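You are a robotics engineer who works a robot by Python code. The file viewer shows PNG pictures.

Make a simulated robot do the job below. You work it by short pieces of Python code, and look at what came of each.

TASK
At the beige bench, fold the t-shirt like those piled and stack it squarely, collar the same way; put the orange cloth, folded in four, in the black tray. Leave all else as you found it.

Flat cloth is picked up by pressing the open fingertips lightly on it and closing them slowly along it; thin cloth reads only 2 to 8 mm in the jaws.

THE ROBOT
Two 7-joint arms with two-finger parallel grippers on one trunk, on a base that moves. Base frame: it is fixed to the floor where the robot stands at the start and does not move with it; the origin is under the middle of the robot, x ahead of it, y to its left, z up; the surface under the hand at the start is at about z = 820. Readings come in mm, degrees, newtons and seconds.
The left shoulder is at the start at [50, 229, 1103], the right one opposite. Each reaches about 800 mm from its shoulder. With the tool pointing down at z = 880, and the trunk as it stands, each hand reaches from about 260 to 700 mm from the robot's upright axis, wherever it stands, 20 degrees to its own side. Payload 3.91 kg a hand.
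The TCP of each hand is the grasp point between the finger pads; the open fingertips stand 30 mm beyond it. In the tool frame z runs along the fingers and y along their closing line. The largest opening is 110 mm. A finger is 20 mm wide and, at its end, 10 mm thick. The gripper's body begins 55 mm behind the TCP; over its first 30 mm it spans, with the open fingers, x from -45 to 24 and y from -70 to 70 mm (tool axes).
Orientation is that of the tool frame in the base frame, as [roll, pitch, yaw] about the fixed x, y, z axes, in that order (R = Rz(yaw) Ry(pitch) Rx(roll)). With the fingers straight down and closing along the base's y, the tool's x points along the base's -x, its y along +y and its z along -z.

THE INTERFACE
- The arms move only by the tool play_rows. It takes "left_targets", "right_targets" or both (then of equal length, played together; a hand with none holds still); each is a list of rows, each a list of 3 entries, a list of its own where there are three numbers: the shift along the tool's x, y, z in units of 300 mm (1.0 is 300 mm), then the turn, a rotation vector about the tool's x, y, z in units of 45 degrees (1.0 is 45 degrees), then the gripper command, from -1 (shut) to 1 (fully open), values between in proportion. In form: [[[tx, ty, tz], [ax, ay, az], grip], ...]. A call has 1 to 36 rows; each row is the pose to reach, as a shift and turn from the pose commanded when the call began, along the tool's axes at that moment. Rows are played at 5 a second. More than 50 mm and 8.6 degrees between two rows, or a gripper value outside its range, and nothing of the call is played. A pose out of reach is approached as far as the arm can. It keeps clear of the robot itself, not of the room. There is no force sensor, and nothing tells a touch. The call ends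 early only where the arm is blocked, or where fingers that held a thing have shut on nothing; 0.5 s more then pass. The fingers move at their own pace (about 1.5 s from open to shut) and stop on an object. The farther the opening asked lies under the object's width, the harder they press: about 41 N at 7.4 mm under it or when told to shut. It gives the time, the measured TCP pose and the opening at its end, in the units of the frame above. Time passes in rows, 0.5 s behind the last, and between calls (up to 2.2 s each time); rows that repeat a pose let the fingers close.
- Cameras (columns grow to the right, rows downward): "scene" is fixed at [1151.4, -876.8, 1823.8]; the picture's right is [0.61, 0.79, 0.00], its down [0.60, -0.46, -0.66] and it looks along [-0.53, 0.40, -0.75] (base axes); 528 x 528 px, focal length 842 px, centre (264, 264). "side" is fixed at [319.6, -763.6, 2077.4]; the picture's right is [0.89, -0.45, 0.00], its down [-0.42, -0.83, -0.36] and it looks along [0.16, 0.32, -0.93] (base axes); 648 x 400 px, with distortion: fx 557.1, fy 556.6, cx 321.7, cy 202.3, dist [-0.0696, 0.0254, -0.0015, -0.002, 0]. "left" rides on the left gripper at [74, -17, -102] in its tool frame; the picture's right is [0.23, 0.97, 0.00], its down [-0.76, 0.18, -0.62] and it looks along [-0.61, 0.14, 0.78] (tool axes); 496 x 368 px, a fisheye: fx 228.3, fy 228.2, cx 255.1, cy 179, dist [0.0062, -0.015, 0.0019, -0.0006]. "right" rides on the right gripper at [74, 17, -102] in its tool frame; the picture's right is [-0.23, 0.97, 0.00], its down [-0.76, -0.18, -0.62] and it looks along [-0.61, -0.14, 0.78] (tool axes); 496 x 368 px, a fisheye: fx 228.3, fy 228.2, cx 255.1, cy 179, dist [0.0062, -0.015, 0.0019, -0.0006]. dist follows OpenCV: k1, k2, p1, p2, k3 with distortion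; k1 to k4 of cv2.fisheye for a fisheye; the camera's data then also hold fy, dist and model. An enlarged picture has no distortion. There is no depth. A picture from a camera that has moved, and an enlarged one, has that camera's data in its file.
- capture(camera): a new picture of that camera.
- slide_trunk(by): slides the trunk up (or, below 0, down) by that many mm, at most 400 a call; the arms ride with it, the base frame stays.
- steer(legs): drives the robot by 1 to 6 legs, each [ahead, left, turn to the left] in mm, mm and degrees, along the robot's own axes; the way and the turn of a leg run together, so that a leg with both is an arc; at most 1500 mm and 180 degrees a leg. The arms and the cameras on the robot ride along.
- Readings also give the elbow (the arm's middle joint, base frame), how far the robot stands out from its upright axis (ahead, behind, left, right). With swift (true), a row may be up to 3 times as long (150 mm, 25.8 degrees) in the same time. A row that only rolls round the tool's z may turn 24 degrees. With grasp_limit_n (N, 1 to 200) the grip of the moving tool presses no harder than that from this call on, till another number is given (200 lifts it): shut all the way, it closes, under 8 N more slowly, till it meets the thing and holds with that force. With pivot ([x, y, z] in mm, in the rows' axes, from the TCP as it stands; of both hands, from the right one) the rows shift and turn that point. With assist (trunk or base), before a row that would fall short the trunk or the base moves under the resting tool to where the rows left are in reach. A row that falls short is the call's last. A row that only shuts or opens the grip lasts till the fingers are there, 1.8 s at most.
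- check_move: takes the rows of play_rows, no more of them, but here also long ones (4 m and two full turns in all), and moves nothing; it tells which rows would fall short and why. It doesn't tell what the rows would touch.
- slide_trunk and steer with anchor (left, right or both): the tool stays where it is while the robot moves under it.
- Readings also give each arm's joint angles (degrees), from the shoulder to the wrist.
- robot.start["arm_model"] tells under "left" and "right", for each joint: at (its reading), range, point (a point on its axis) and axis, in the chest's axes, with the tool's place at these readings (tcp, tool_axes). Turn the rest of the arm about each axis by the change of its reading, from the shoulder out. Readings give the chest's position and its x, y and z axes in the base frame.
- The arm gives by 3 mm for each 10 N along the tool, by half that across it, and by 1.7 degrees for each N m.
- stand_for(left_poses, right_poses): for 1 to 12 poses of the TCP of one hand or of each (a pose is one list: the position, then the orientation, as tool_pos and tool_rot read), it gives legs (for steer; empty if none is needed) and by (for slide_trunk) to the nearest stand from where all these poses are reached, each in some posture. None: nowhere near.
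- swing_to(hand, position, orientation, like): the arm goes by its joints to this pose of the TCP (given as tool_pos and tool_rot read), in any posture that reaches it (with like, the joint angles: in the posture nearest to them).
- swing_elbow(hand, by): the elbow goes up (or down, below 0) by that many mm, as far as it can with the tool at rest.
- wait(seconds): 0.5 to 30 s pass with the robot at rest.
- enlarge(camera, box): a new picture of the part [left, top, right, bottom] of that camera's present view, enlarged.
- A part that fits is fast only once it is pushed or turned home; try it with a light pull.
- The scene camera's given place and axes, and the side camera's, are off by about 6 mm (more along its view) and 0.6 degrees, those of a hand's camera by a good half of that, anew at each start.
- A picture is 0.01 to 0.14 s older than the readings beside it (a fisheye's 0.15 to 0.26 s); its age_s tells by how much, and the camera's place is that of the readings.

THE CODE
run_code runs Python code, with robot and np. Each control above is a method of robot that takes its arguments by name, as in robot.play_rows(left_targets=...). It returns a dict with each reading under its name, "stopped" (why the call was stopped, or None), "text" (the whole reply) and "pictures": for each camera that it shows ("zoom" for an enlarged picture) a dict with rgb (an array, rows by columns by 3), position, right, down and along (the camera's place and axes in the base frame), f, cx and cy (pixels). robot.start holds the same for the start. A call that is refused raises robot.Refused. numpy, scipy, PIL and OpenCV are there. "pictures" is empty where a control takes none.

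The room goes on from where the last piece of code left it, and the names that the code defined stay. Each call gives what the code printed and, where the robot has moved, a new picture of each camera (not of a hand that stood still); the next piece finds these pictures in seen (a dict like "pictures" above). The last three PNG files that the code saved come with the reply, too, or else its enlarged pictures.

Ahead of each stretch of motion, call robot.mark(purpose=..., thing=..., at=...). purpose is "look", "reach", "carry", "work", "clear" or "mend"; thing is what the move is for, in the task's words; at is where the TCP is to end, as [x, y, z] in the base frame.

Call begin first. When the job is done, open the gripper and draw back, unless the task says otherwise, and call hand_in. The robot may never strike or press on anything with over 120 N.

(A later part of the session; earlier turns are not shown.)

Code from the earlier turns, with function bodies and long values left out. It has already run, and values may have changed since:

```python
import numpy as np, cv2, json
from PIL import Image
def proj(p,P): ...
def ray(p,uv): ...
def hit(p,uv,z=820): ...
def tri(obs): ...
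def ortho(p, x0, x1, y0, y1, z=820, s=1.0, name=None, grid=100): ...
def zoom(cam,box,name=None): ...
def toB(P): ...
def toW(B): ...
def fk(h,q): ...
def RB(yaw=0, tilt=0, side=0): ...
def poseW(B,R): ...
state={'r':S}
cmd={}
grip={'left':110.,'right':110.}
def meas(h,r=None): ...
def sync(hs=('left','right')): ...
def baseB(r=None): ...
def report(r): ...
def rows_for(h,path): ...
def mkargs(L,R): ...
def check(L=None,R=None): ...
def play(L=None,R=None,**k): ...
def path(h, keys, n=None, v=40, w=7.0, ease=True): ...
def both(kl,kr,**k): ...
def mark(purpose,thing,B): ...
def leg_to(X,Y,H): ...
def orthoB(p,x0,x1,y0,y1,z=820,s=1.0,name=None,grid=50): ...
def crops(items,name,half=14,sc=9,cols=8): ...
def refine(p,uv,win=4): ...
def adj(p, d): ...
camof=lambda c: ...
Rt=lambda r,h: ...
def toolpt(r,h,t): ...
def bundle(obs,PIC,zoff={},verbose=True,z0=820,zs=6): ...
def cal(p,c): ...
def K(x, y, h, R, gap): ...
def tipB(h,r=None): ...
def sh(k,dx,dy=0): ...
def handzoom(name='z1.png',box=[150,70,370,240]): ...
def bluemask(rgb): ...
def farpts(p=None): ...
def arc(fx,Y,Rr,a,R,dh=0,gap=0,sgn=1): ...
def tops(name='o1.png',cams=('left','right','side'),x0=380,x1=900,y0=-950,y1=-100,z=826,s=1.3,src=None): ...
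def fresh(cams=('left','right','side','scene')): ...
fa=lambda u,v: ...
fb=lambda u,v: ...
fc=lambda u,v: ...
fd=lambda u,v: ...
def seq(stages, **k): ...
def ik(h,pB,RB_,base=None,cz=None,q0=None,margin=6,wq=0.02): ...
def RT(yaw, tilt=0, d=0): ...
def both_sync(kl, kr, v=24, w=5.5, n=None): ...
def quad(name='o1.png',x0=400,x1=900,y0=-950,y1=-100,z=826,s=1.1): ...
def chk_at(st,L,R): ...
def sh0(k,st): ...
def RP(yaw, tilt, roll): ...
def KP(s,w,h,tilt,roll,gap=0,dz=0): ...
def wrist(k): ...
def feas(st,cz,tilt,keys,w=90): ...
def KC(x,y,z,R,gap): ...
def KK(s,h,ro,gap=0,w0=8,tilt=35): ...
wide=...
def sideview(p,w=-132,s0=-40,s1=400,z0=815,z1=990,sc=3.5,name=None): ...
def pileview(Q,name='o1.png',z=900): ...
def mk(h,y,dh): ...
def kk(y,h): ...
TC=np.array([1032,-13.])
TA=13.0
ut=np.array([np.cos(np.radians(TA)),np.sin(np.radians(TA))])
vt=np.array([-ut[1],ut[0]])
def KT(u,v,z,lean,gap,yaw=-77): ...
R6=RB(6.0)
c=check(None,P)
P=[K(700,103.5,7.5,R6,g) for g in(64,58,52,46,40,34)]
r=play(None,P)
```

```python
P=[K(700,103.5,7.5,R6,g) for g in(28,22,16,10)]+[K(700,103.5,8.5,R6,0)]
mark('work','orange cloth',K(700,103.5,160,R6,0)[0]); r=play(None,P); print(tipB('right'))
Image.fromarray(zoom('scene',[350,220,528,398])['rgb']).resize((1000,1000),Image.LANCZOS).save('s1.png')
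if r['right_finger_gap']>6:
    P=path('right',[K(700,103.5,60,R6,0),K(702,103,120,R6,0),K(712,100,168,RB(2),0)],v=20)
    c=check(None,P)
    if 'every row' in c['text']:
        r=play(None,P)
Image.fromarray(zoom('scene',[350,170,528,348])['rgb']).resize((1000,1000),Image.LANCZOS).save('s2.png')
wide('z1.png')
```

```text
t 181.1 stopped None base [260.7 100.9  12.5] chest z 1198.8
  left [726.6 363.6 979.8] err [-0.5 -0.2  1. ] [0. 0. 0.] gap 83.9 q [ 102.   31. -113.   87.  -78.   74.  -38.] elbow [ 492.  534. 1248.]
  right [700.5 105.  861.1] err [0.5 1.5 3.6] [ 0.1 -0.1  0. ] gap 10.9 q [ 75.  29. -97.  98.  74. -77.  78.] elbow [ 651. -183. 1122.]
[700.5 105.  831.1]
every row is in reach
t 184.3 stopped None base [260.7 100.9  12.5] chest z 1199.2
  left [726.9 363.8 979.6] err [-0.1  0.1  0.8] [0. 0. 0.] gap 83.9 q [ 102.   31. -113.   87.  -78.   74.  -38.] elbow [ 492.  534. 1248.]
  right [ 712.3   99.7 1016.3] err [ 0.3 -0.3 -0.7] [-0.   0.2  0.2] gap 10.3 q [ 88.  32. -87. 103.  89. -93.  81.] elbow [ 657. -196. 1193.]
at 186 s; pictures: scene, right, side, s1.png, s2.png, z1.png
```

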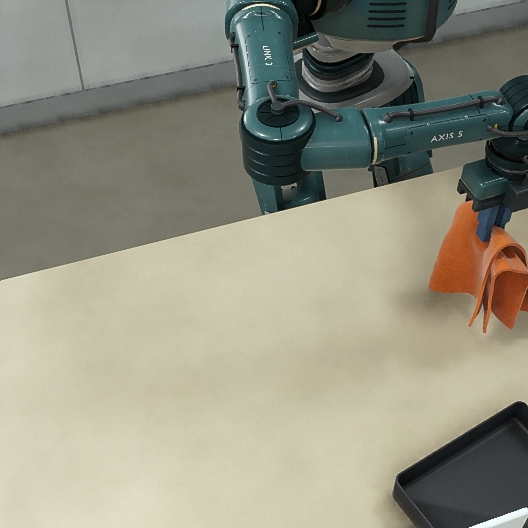

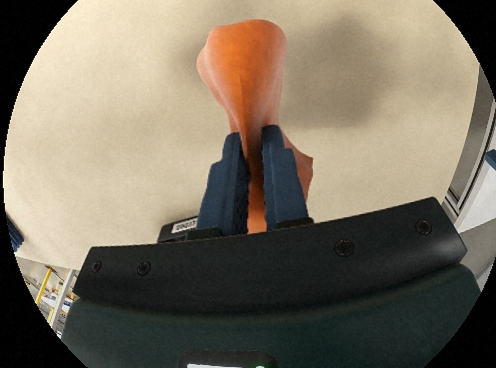

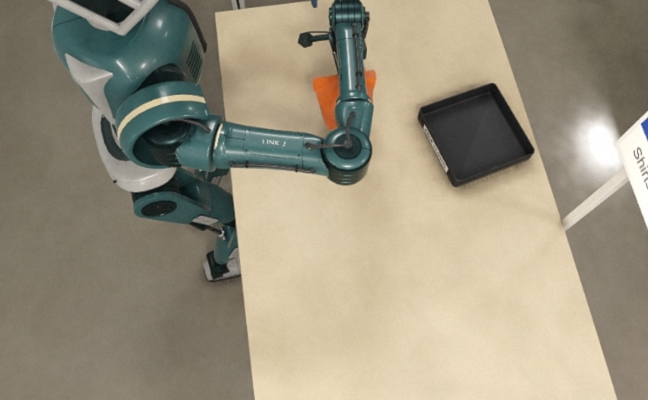

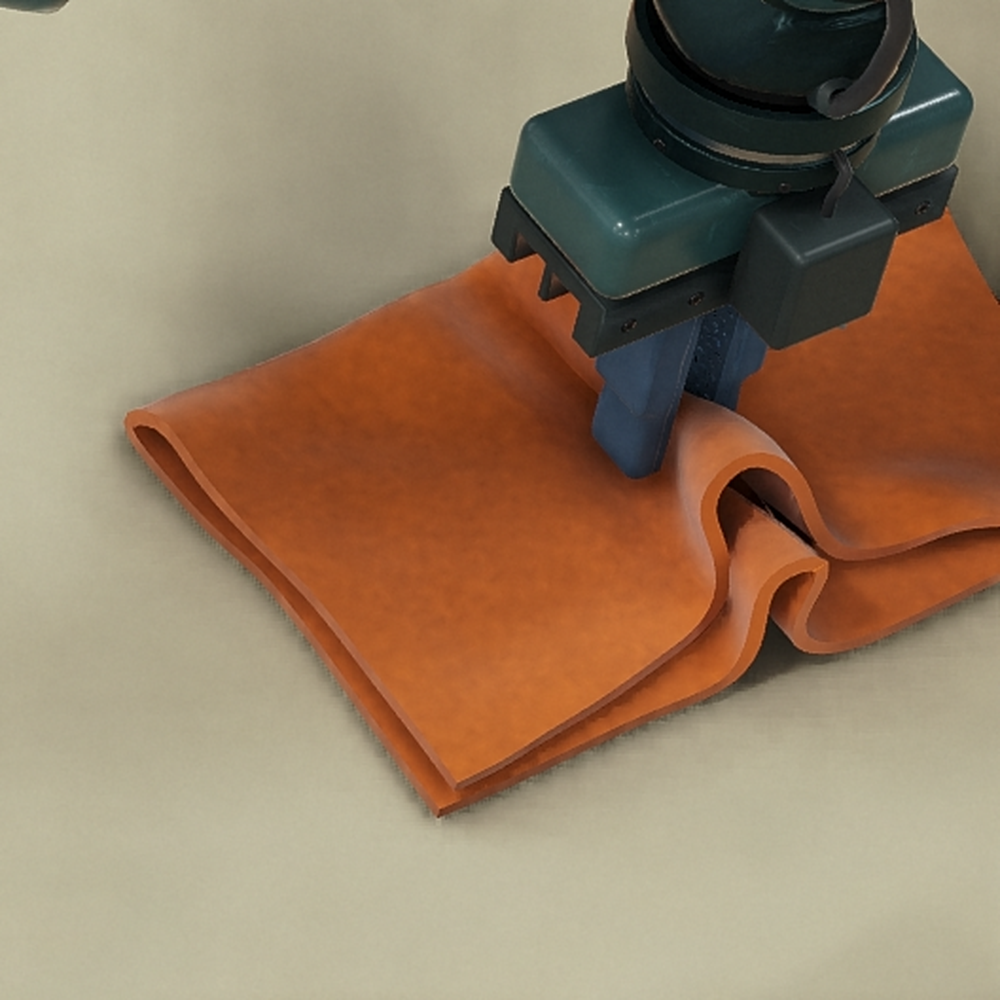

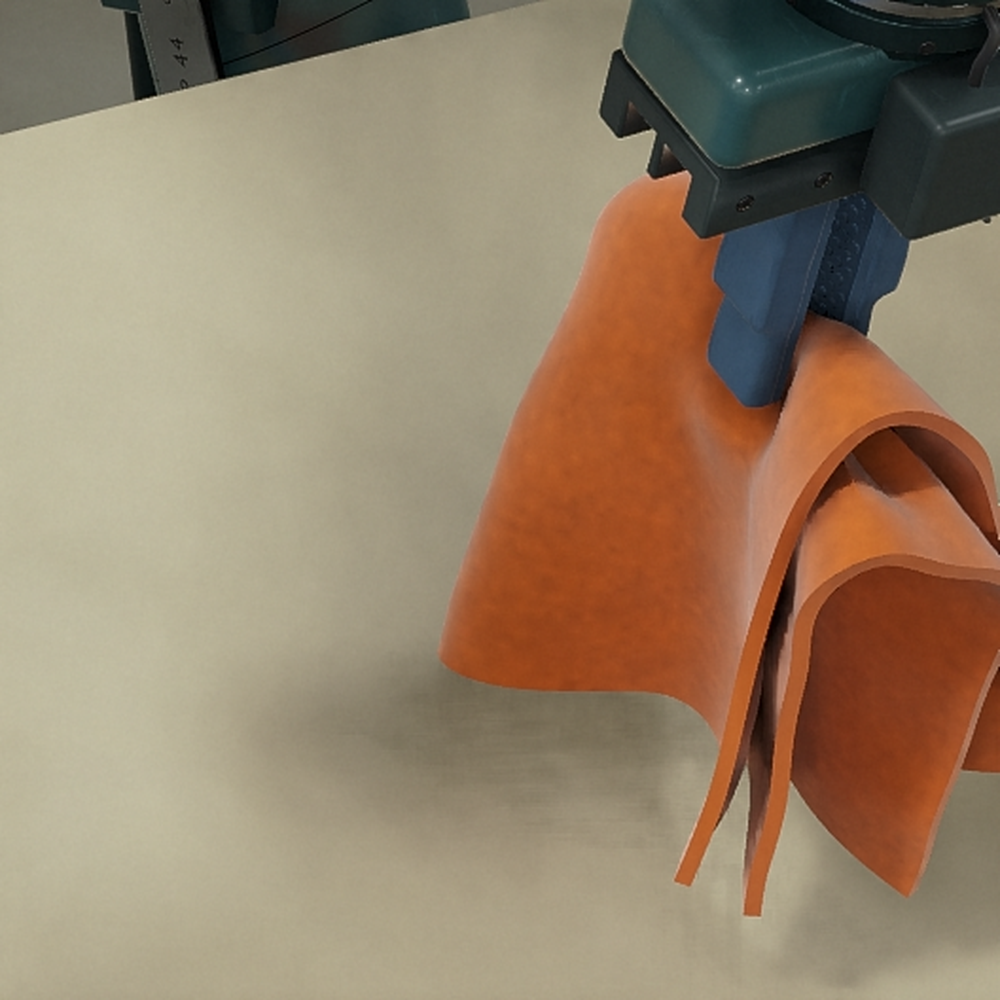

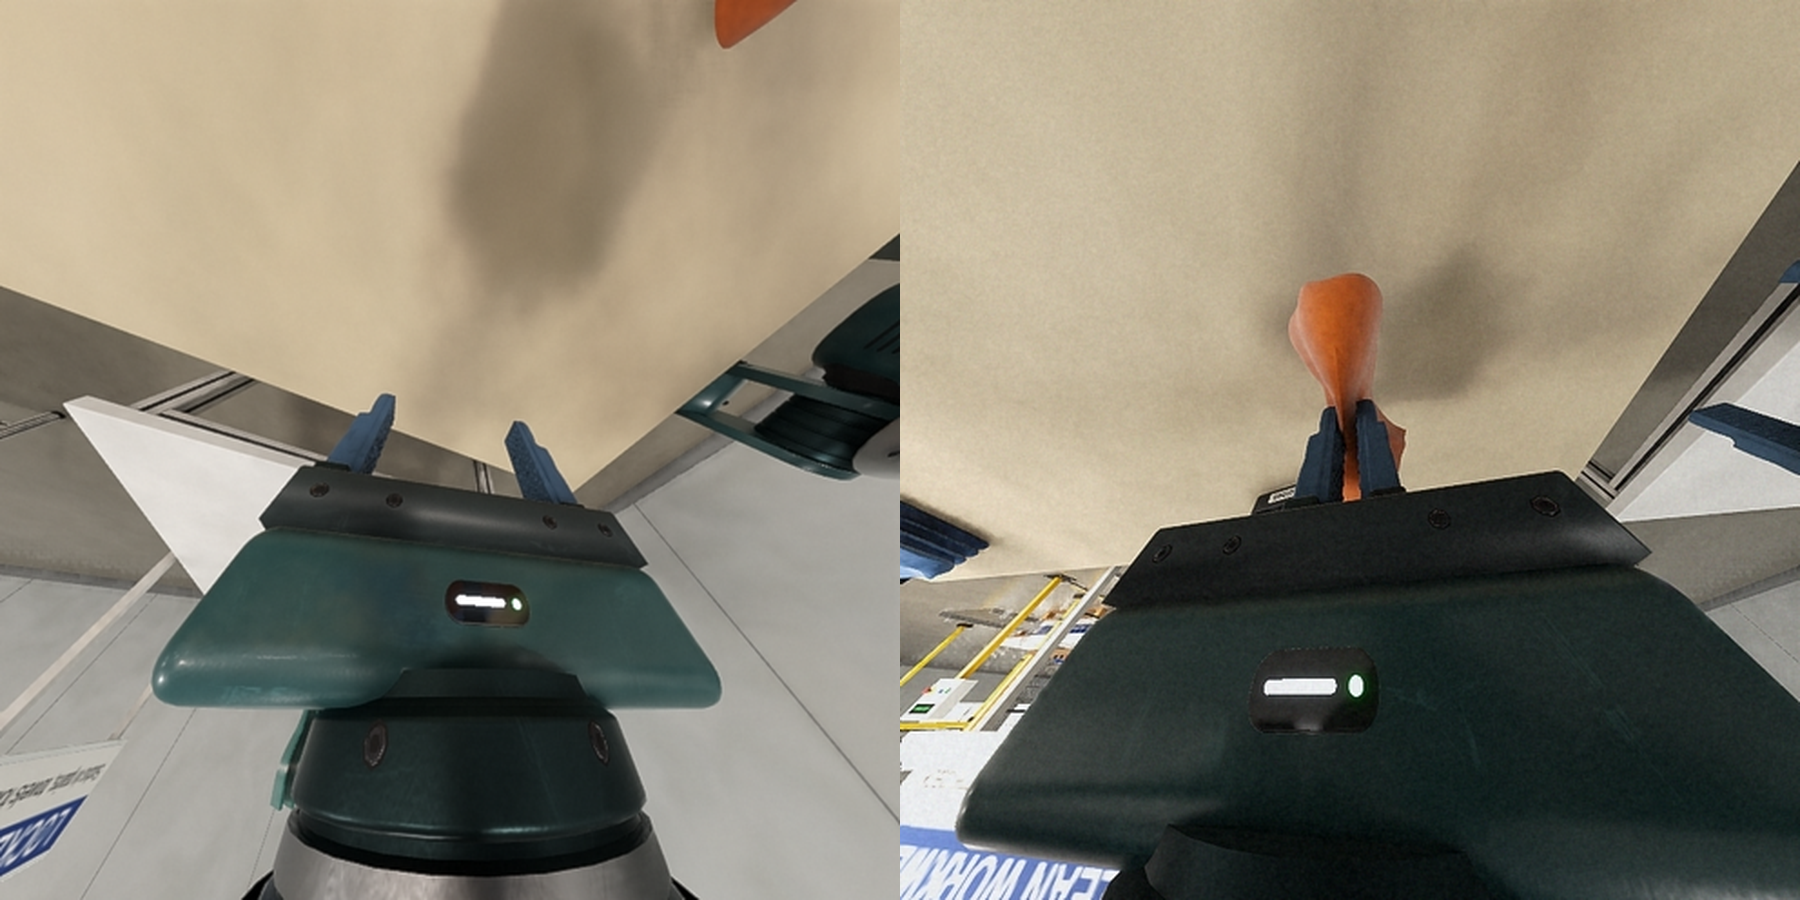

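```python
zs=zoom('side',[285,40,405,160]); zc=zoom('scene',[408,190,528,340]); zl=zoom('left',[250,0,496,120]); zr=zoom('right',[150,0,370,240])
print([z['rgb'].shape for z in(zs,zc,zl,zr)])
W=Image.new('RGB',(1600,1600))
for i,z in enumerate((zs,zc,zl,zr)):
    im=Image.fromarray(z['rgb']); s=800/max(im.size); im=im.resize((int(im.width*s),int(im.height*s)),Image.LANCZOS); W.paste(im,((i%2)*800,(i//2)*800))
W.save('z1.png')
```

```text
[(398, 648, 3), (528, 528, 3), (496, 496, 3), (496, 496, 3)]
at 187 s; pictures: z1.png
```

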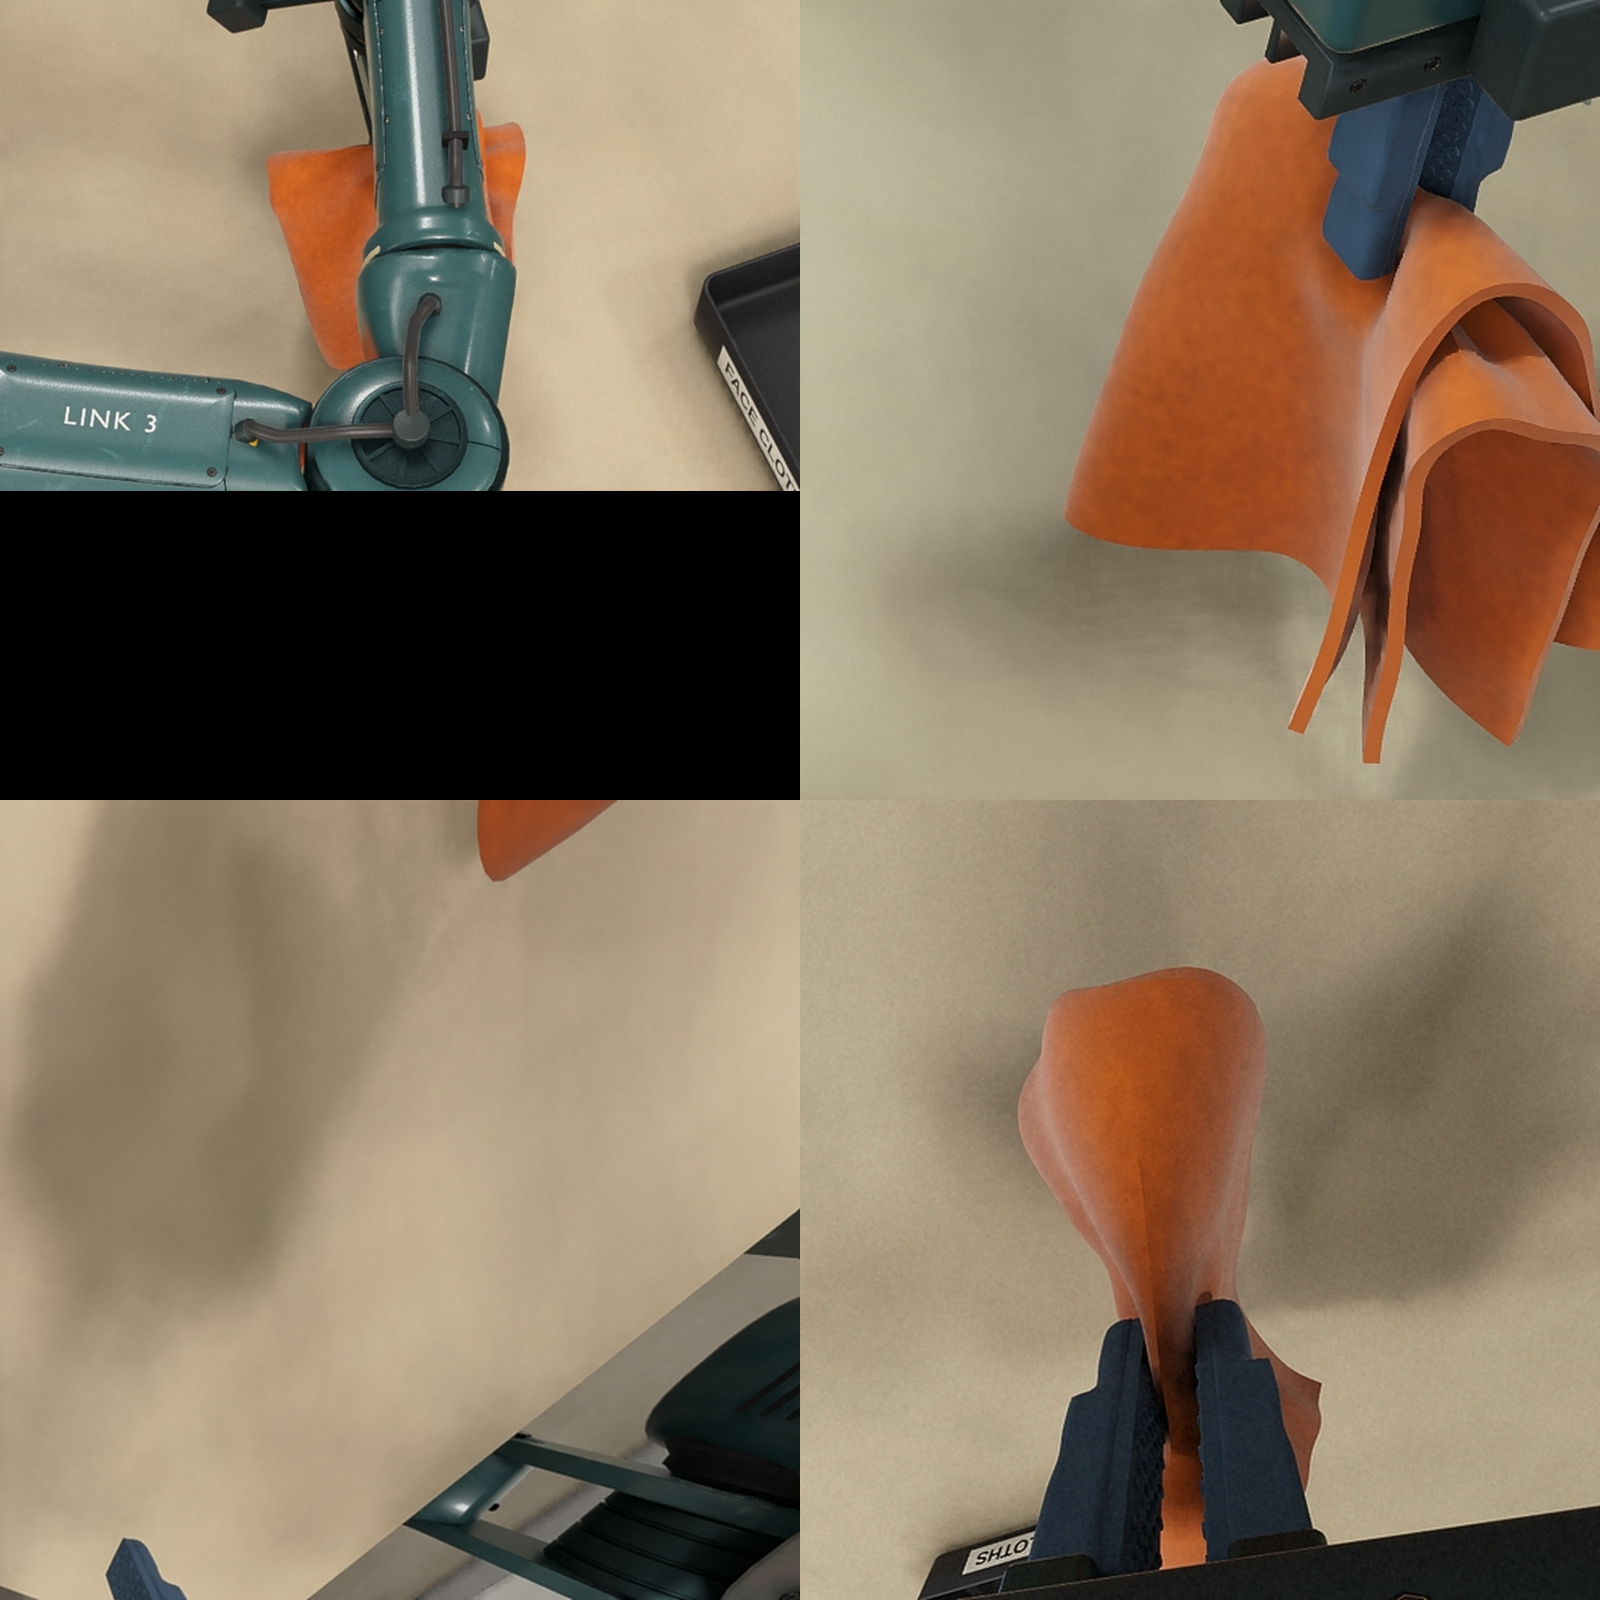

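```python
cs,cc,cl,cr=cal(zs,'side'),cal(zc,'scene'),cal(zl,'left'),cal(zr,'right')
ks,kc,kl_=648/800,528/800,496/800
X,e=tri([(cs,(335*ks,367*ks)),(cc,(268*kc,522*kc))]); print('near right corner',toB(X),e)
for n,uv in [('outer R far',(497,731)),('inner R far',(572,763)),('inner L far',(710,744)),('mid bottom',(480,552))]:
    print(n,[toB(hit(cc,(uv[0]*kc,uv[1]*kc),z)).round(0) for z in(850,860,870)])
print('left near corner',[toB(hit(cl,(497*kl_,80*kl_),z)).round(0) for z in(850,860,870)])
print('left far corner',[toB(hit(cr,(521*kl_,583*kl_),z)).round(0) for z in(850,860,870)])
print(tipB('right'))
```

```text
near right corner [672.   49.8 845. ] [np.float64(1.8), np.float64(1.8)]
outer R far [array([764.,  70., 850.]), array([770.,  65., 860.]), array([776.,  59., 870.])]
inner R far [array([780.,  84., 850.]), array([786.,  79., 860.]), array([792.,  73., 870.])]
inner L far [array([787., 123., 850.]), array([793., 117., 860.]), array([799., 111., 870.])]
mid bottom [array([706.,  97., 850.]), array([713.,  91., 860.]), array([719.,  85., 870.])]
left near corner [array([667., 136., 850.]), array([671., 143., 860.]), array([675., 150., 870.])]
left far corner [array([824., 157., 850.]), array([817., 155., 860.]), array([810., 154., 870.])]
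[712.2  99.7 986.3]
at 187 s; pictures: none, as the robot has not moved
```

```python
keys=[KC(790,72,1030,RT(-26,12,5),0),KC(910,15,1046,RT(-60,34,10),0),KT(0,0,1036,52,0)]
P=path('right',keys,v=24,w=5.0); print(len(P))
c=check(None,P)
if 'every row' in c['text']:
    mark('carry','orange cloth',KT(-40,0,850,35,0)[0]); r=play(None,P)
def trayview(name='z1.png',sb=[380,40,560,200],cb=[368,300,528,528]):
    global zs,zc,zr
    zs=zoom('side',sb); zc=zoom('scene',cb); zr=zoom('right',[60,0,440,300])
    W=Image.new('RGB',(1700,1600))
    W.paste(Image.fromarray(zs['rgb']).resize((1296,796),Image.LANCZOS),(0,0))
    W.paste(Image.fromarray(zc['rgb']).resize((800,800),Image.LANCZOS),(0,800))
    W.paste(Image.fromarray(zr['rgb']).resize((800,800),Image.LANCZOS),(800,800))
    W.save(name)
trayview()
```

```text
25
every row is in reach
t 193.3 stopped None base [260.7 100.9  12.5] chest z 1198.7
  left [726.9 363.8 979.6] err [-0.1  0.1  0.8] [0. 0. 0.] gap 83.9 q [ 102.   31. -113.   87.  -78.   74.  -38.] elbow [ 492.  534. 1248.]
  right [1008.3  -18.9 1053.8] err [-0.6 -0.6 -0.7] [-0.2  0.1 -0. ] gap 9.5 q [ 81.  42. -80.  75.  50. -50. 133.] elbow [ 635. -248. 1165.]
at 194 s; pictures: scene, right, side, z1.png
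```

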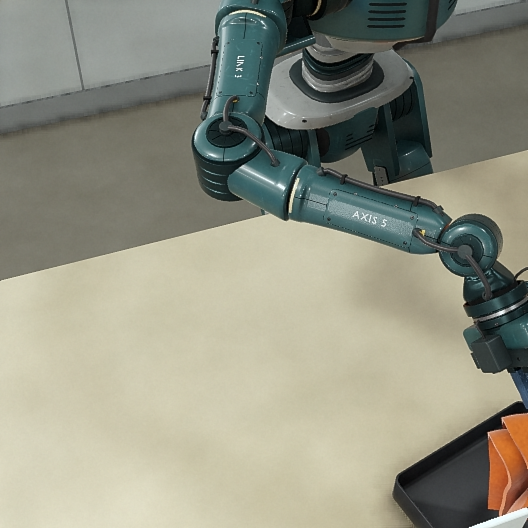

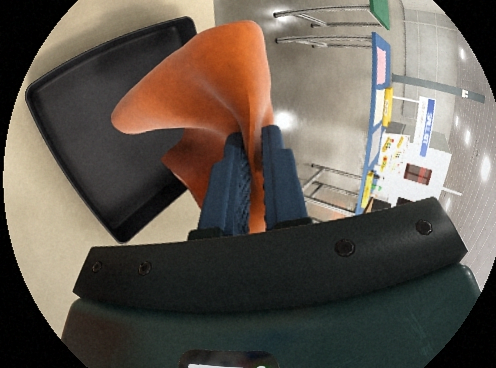

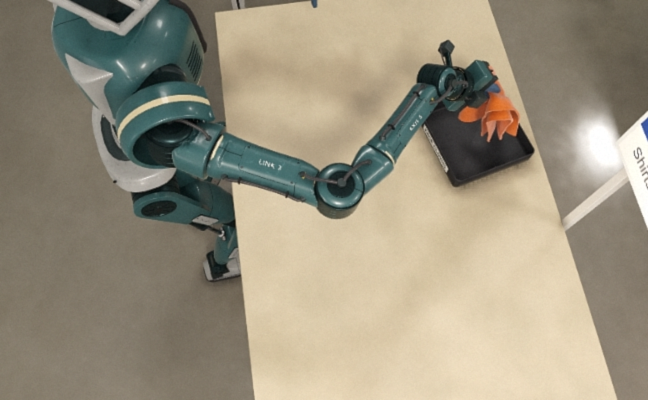

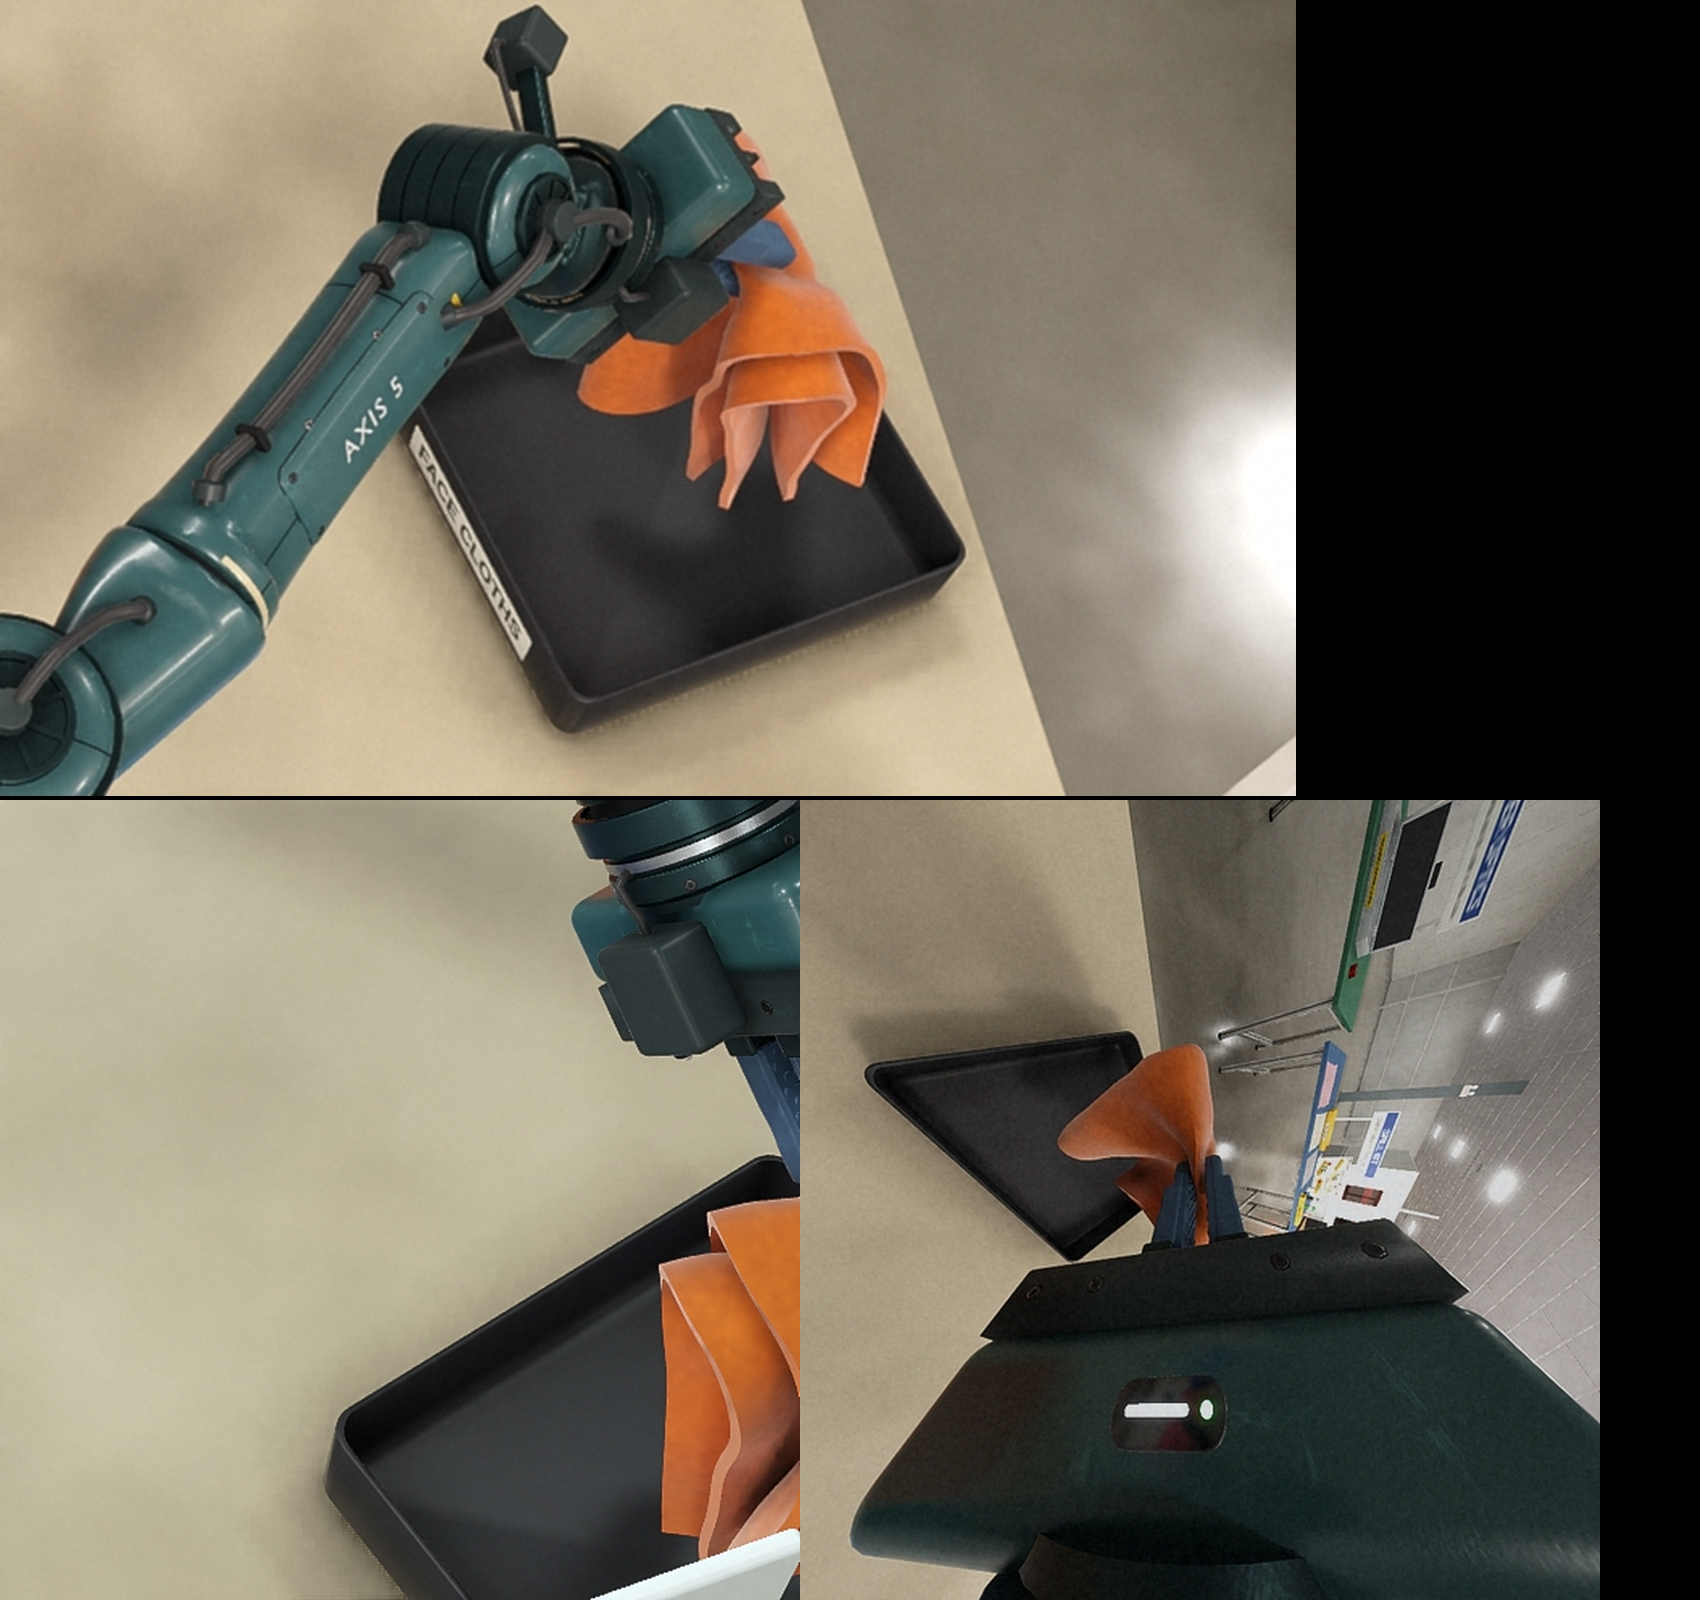

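```python
def uvz(B): d=np.asarray(B[:2])-TC; return np.array([d@ut,d@vt,B[2]]).round(0)
cs,cc,cr=cal(zs,'side'),cal(zc,'scene'),cal(zr,'right')
a,b,c_=0.5,528/800,496/800
X,e=tri([(cs,(581*a,400*a)),(cr,(260*c_,343*c_))]); print('lower folded corner',uvz(toB(X)),e)
X,e=tri([(cs,(690*a,480*a)),(cr,(318*c_,378*c_)),(cc,(662*b,732*b))]); print('lower outer open corner',uvz(toB(X)),e)
for n,uv in[('inner lower',(722,507)),('inner upper',(787,500)),('outer upper',(862,487))]:
    print(n,[uvz(toB(hit(cs,(uv[0]*a,uv[1]*a),z))) for z in(885,900,915)])
X,e=tri([(cs,(722*a,362*a)),(cc,(710*b,412*b))]); print('outer layer top near',uvz(toB(X)),e)
X,e=tri([(cs,(724*a,408*a)),(cc,(662*b,465*b))]); print('inner layer top near',uvz(toB(X)),e)
print(uvz(tipB('right')))
Image.fromarray(zoom('side',[440,65,540,155])['rgb']).resize((1296,796),Image.LANCZOS).save('s1.png')
Image.fromarray(zoom('right',[90,0,320,230])['rgb']).resize((992,992),Image.LANCZOS).save('s2.png')
```

```text
lower folded corner [-42.  29. 897.] [np.float64(3.8), np.float64(3.8)]
lower outer open corner [ -8. -36. 886.] [np.float64(11.1), np.float64(5.5), np.float64(10.8)]
inner lower [array([ -2., -44., 885.]), array([-10., -49., 900.]), array([-18., -55., 915.])]
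inner upper [array([ 29., -52., 885.]), array([ 21., -58., 900.]), array([ 13., -63., 915.])]
outer upper [array([ 67., -59., 885.]), array([ 59., -65., 900.]), array([ 50., -70., 915.])]
outer layer top near [ -44.  -35. 1031.] [np.float64(1.1), np.float64(1.1)]
inner layer top near [ -44.  -49. 1013.] [np.float64(1.7), np.float64(1.7)]
[  -1.   -1. 1035.]
at 195 s; pictures: s1.png, s2.png
```

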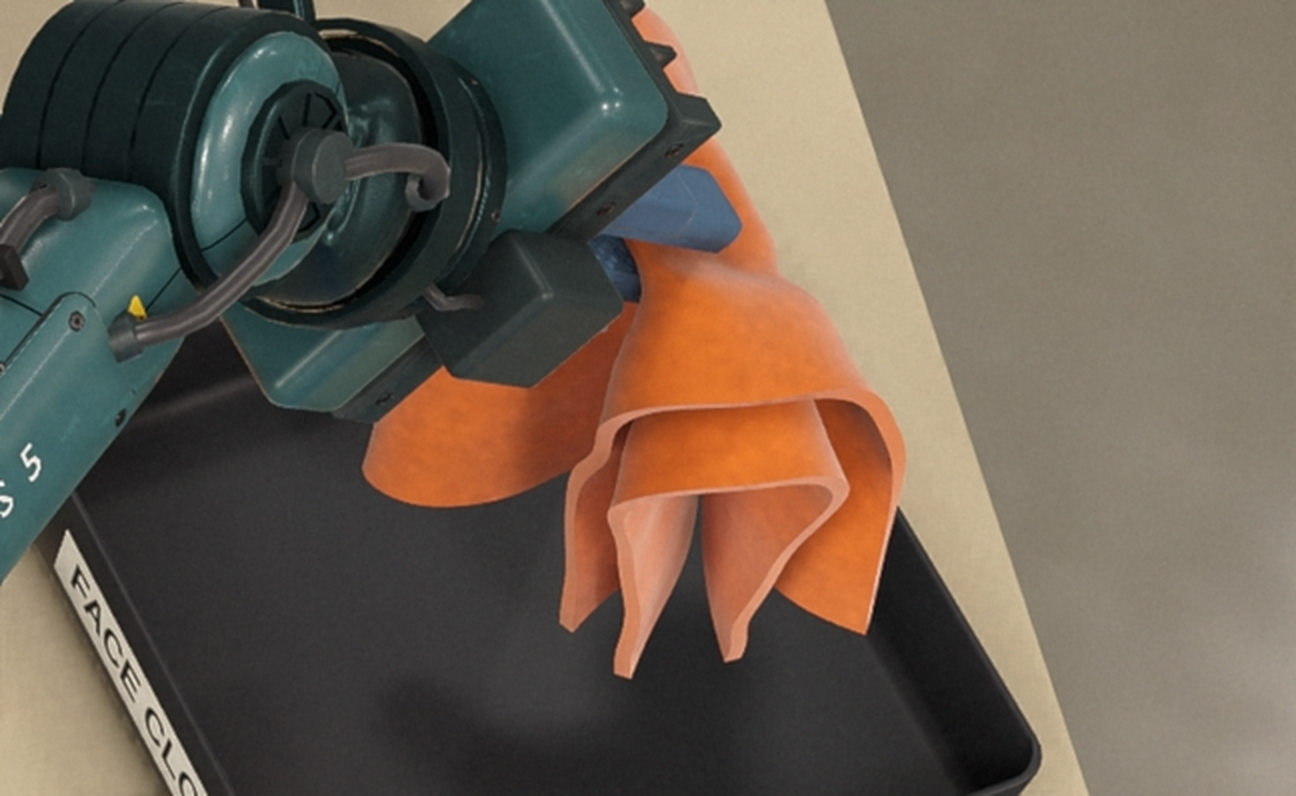

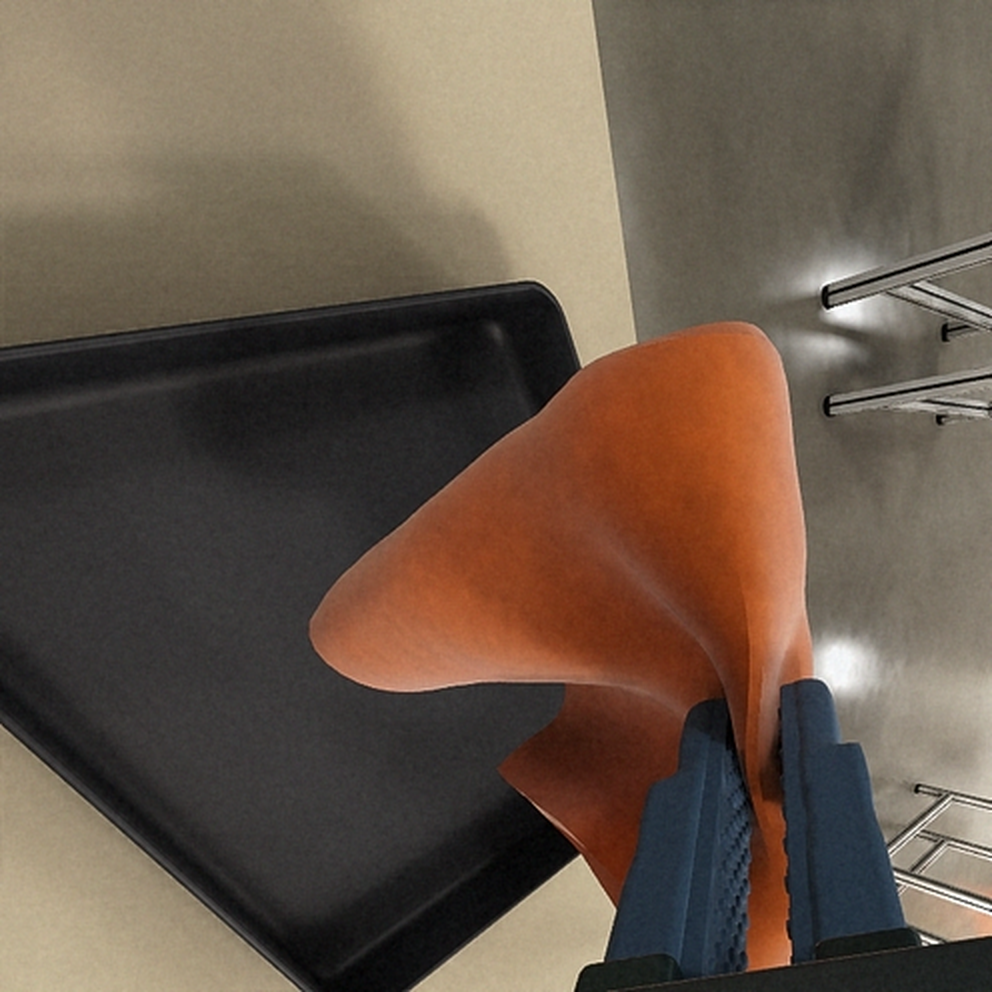

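```python
z1=zoom('scene',[220,20,450,230]); z2=zoom('side',[60,60,300,300]); z3=zoom('left',[380,40,496,240])
W=Image.new('RGB',(1800,1700))
W.paste(Image.fromarray(z1['rgb']).resize((900,900),Image.LANCZOS),(0,0)); W.paste(Image.fromarray(z3['rgb']).resize((900,900),Image.LANCZOS),(900,0))
W.paste(Image.fromarray(z2['rgb']).resize((1296,796),Image.LANCZOS),(0,900)); W.save('z1.png')
print(state['r']['text'][-700:])
print(robot.start['text'][-900:] if 'text' in robot.start else '')
for cz in(1199,1100,1050):
  for lean,z in[(70,1025),(80,1025),(88,1025),(80,975),(88,975)]:
    best=None
    for u in range(100,175,5):
        k=KT(u,0,z,lean,0); q,e,el=ik('right',k[0],k[1],None,cz)
        if e<1.5: best=(u,q.round(0))
    print(cz,lean,z,best)
```

```text
eft_tool_pos: [804.4, 117.2, 979.6]
left_tool_rot: [179.9, -0.1, -95.9]
left_finger_gap: 83.9
left_joint angles: [101.9, 30.9, -113.0, 86.8, -78.3, 74.1, -37.9]
left_elbow: [635.0, 352.9, 1248.2]
right_tool_pos: [951.4, -334.6, 1053.8]
right_tool_rot: [128.2, 0.2, 84.7]
right_finger_gap: 9.5
right_joint angles: [81.2, 42.2, -80.4, 74.8, 49.8, -49.5, 133.4]
right_elbow: [525.0, -434.9, 1164.9]
right joints allow a turn about the tool's z of: [120.0, -330.0]
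trunk travel left (down, up): [-419.0, 84.0]
robot x, y, heading: [279.2, 13.9, -5.8]
stands out: [740.0, 300.0, 440.0, 490.0]
chest position: [277.7, 14.1, 1198.7]
chest axes: [[0.995, -0.0997, 0.0], [0.0997, 0.995, 0.0], [0.0, 0.0, 1.0]]
t: 0.0
left_tool_pos: [417.4, 11.4, 1042.7]
left_tool_rot: [-179.9, -0.3, -179.6]
left_finger_gap: 110.0
left_joint angles: [101.1, 16.1, -79.9, 93.6, -78.0, 102.2, -99.7]
left_elbow: [347.0, 296.1, 1164.9]
right_tool_pos: [322.6, -372.3, 987.1]
right_tool_rot: [179.7, 0.3, 179.7]
right_finger_gap: 110.0
right_joint angles: [3.4, 102.6, 5.1, 125.2, 105.2, -89.2, 35.6]
right_elbow: [65.8, -531.0, 1174.1]
trunk travel left (down, up): [-323.0, 180.0]
robot x, y, heading: [-1.6, 0.7, -0.1]
stands out: [460.0, 300.0, 360.0, 600.0]
chest position: [-0.1, 0.0, 1103.2]
chest axes: [[1.0, 0.0, 0.0], [0.0, 1.0, 0.0], [0.0, 0.0, 1.0]]
1199 70 1025 (130, array([ 79.,   9., -68.,  10.,  70., -13.,  89.]))
1199 80 1025 (130, array([ 72.,  11., -51.,  17.,  18.,  -3., 124.]))
1199 88 1025 (125, array([ 68.,  10., -42.,  17.,  49.,   7.,  84.]))
1199 80 975 (115, array([ 64.,  10., -32.,  19.,  18.,  -0., 105.]))
1199 88 975 (110, array([ 65.,  10., -56.,  13.,  59.,  15.,  88.]))
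1100 70 1025 (135, array([ 87.,  13., -72.,  18.,  64., -23.,  99.]))
1100 80 1025 (145, array([ 85.,  12., -80.,  16.,  62.,  -8., 109.]))
1100 88 1025 (145, array([ 78.,  10., -44.,  17.,  18.,  -2., 117.]))
1100 80 975 (140, array([ 81.,  12., -81.,  15.,  43.,  -4., 128.]))
1100 88 975 (140, array([ 77.,   8., -65.,   7.,  53.,   8., 103.]))
1050 70 1025 (135, array([ 92.,  11., -68.,  13.,  66., -27.,  92.]))
1050 80 1025 (145, array([ 89.,  13., -76.,  18.,  62., -14., 105.]))
1050 88 1025 (150, array([ 87.,  11., -81.,  12.,  44.,  -2., 128.]))
1050 80 975 (145, array([ 85.,  12., -80.,  16.,  62.,  -8., 109.]))
1050 88 975 (145, array([ 78.,  10., -44.,  17.,  18.,  -2., 117.]))
at 195 s; pictures: z1.png
```

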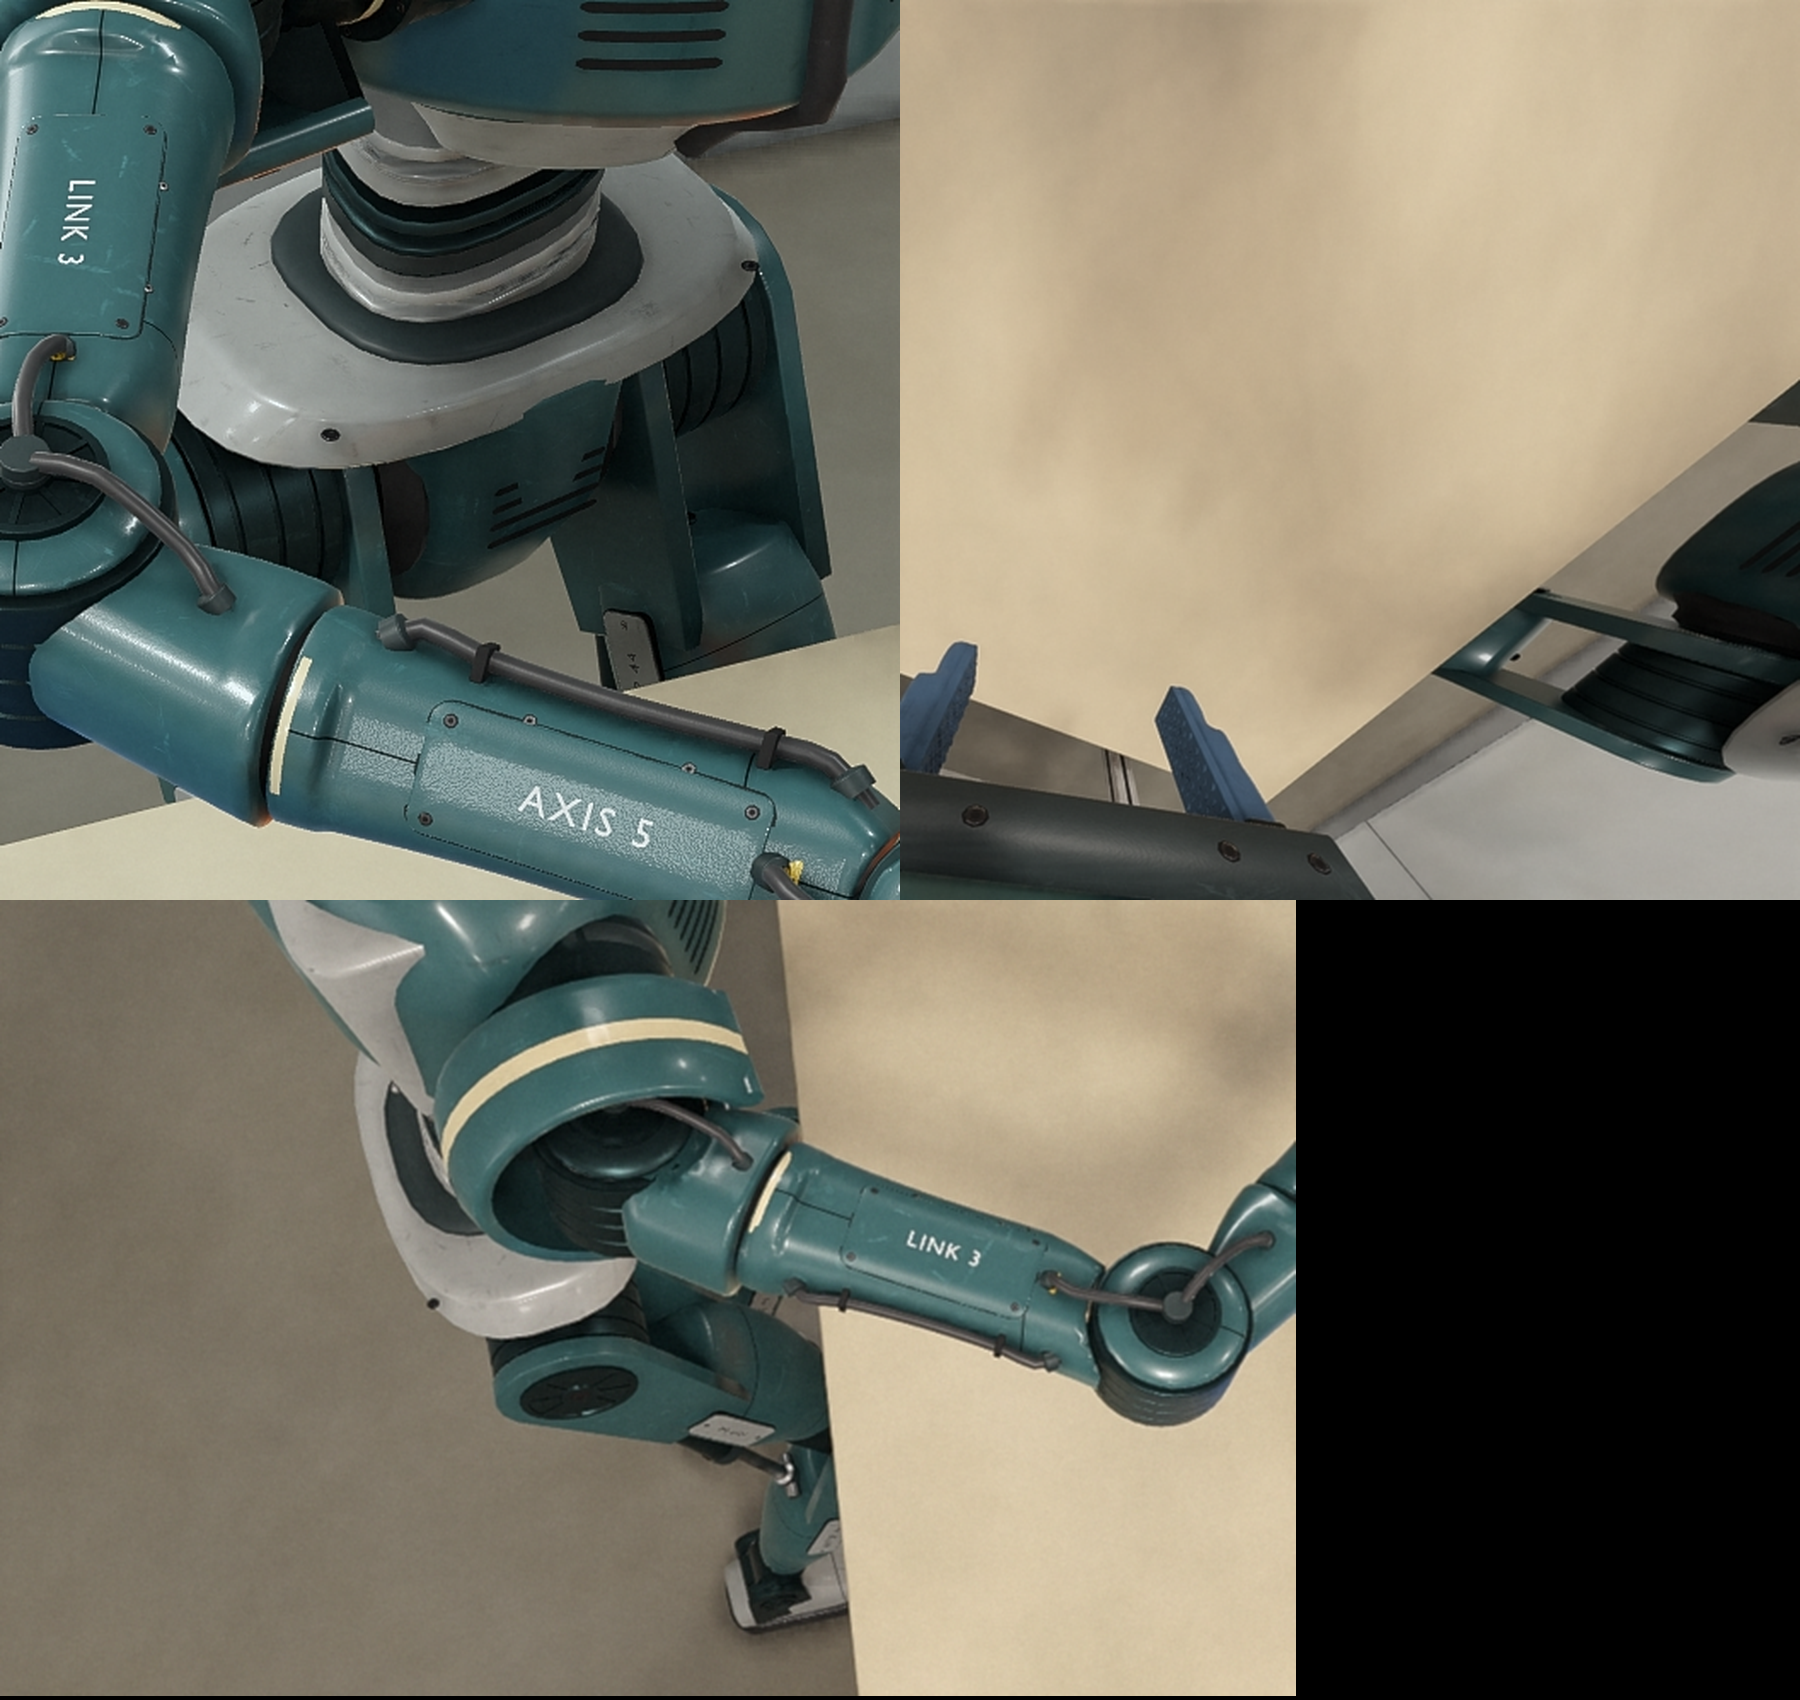

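```python
def KY(u,v,z,lean,gap,dy=0):
    p=TC+u*ut+v*vt; R=RT(-77+dy,lean,TA+dy); return (np.array([p[0],p[1],z])-30*R[:,2],R,gap)
sv=(dict(cmd),dict(grip))
P=path('right',[KY(55,0,1032,59,0,-11),KY(86,0,1014,64,0,-18),KY(88,0,984,65,0,-18)],v=18,w=4)
rest=[KY(80,0,964,64,0,-17),KY(48,0,950,58,0,-12),KY(12,0,928,49,0,-6),KY(-22,0,896,39,0,-1),KY(-44,0,866,32,0,0),KY(-52,0,851,29,0,0)]
c=check(None,P+rest); print(len(P))
if 'every row' in c['text']:
    mark('carry','orange cloth',rest[-1][0]); r=play(None,P)
    trayview(sb=[410,55,560,195])
```

```text
every row is in reach
9
t 197.3 stopped None base [260.7 100.9  12.5] chest z 1199.0
  left [726.9 363.8 979.5] err [-0.1  0.1  0.7] [0. 0. 0.] gap 83.9 q [ 102.   31. -113.   87.  -78.   74.  -38.] elbow [ 492.  534. 1248.]
  right [1090.6    9.2  996.5] err [-0.1  0.  -0.2] [0.  0.2 0.2] gap 9.4 q [ 74.  17. -77.  38.  16. -40. 160.] elbow [ 658. -121. 1120.]
at 198 s; pictures: scene, right, side, z1.png
```

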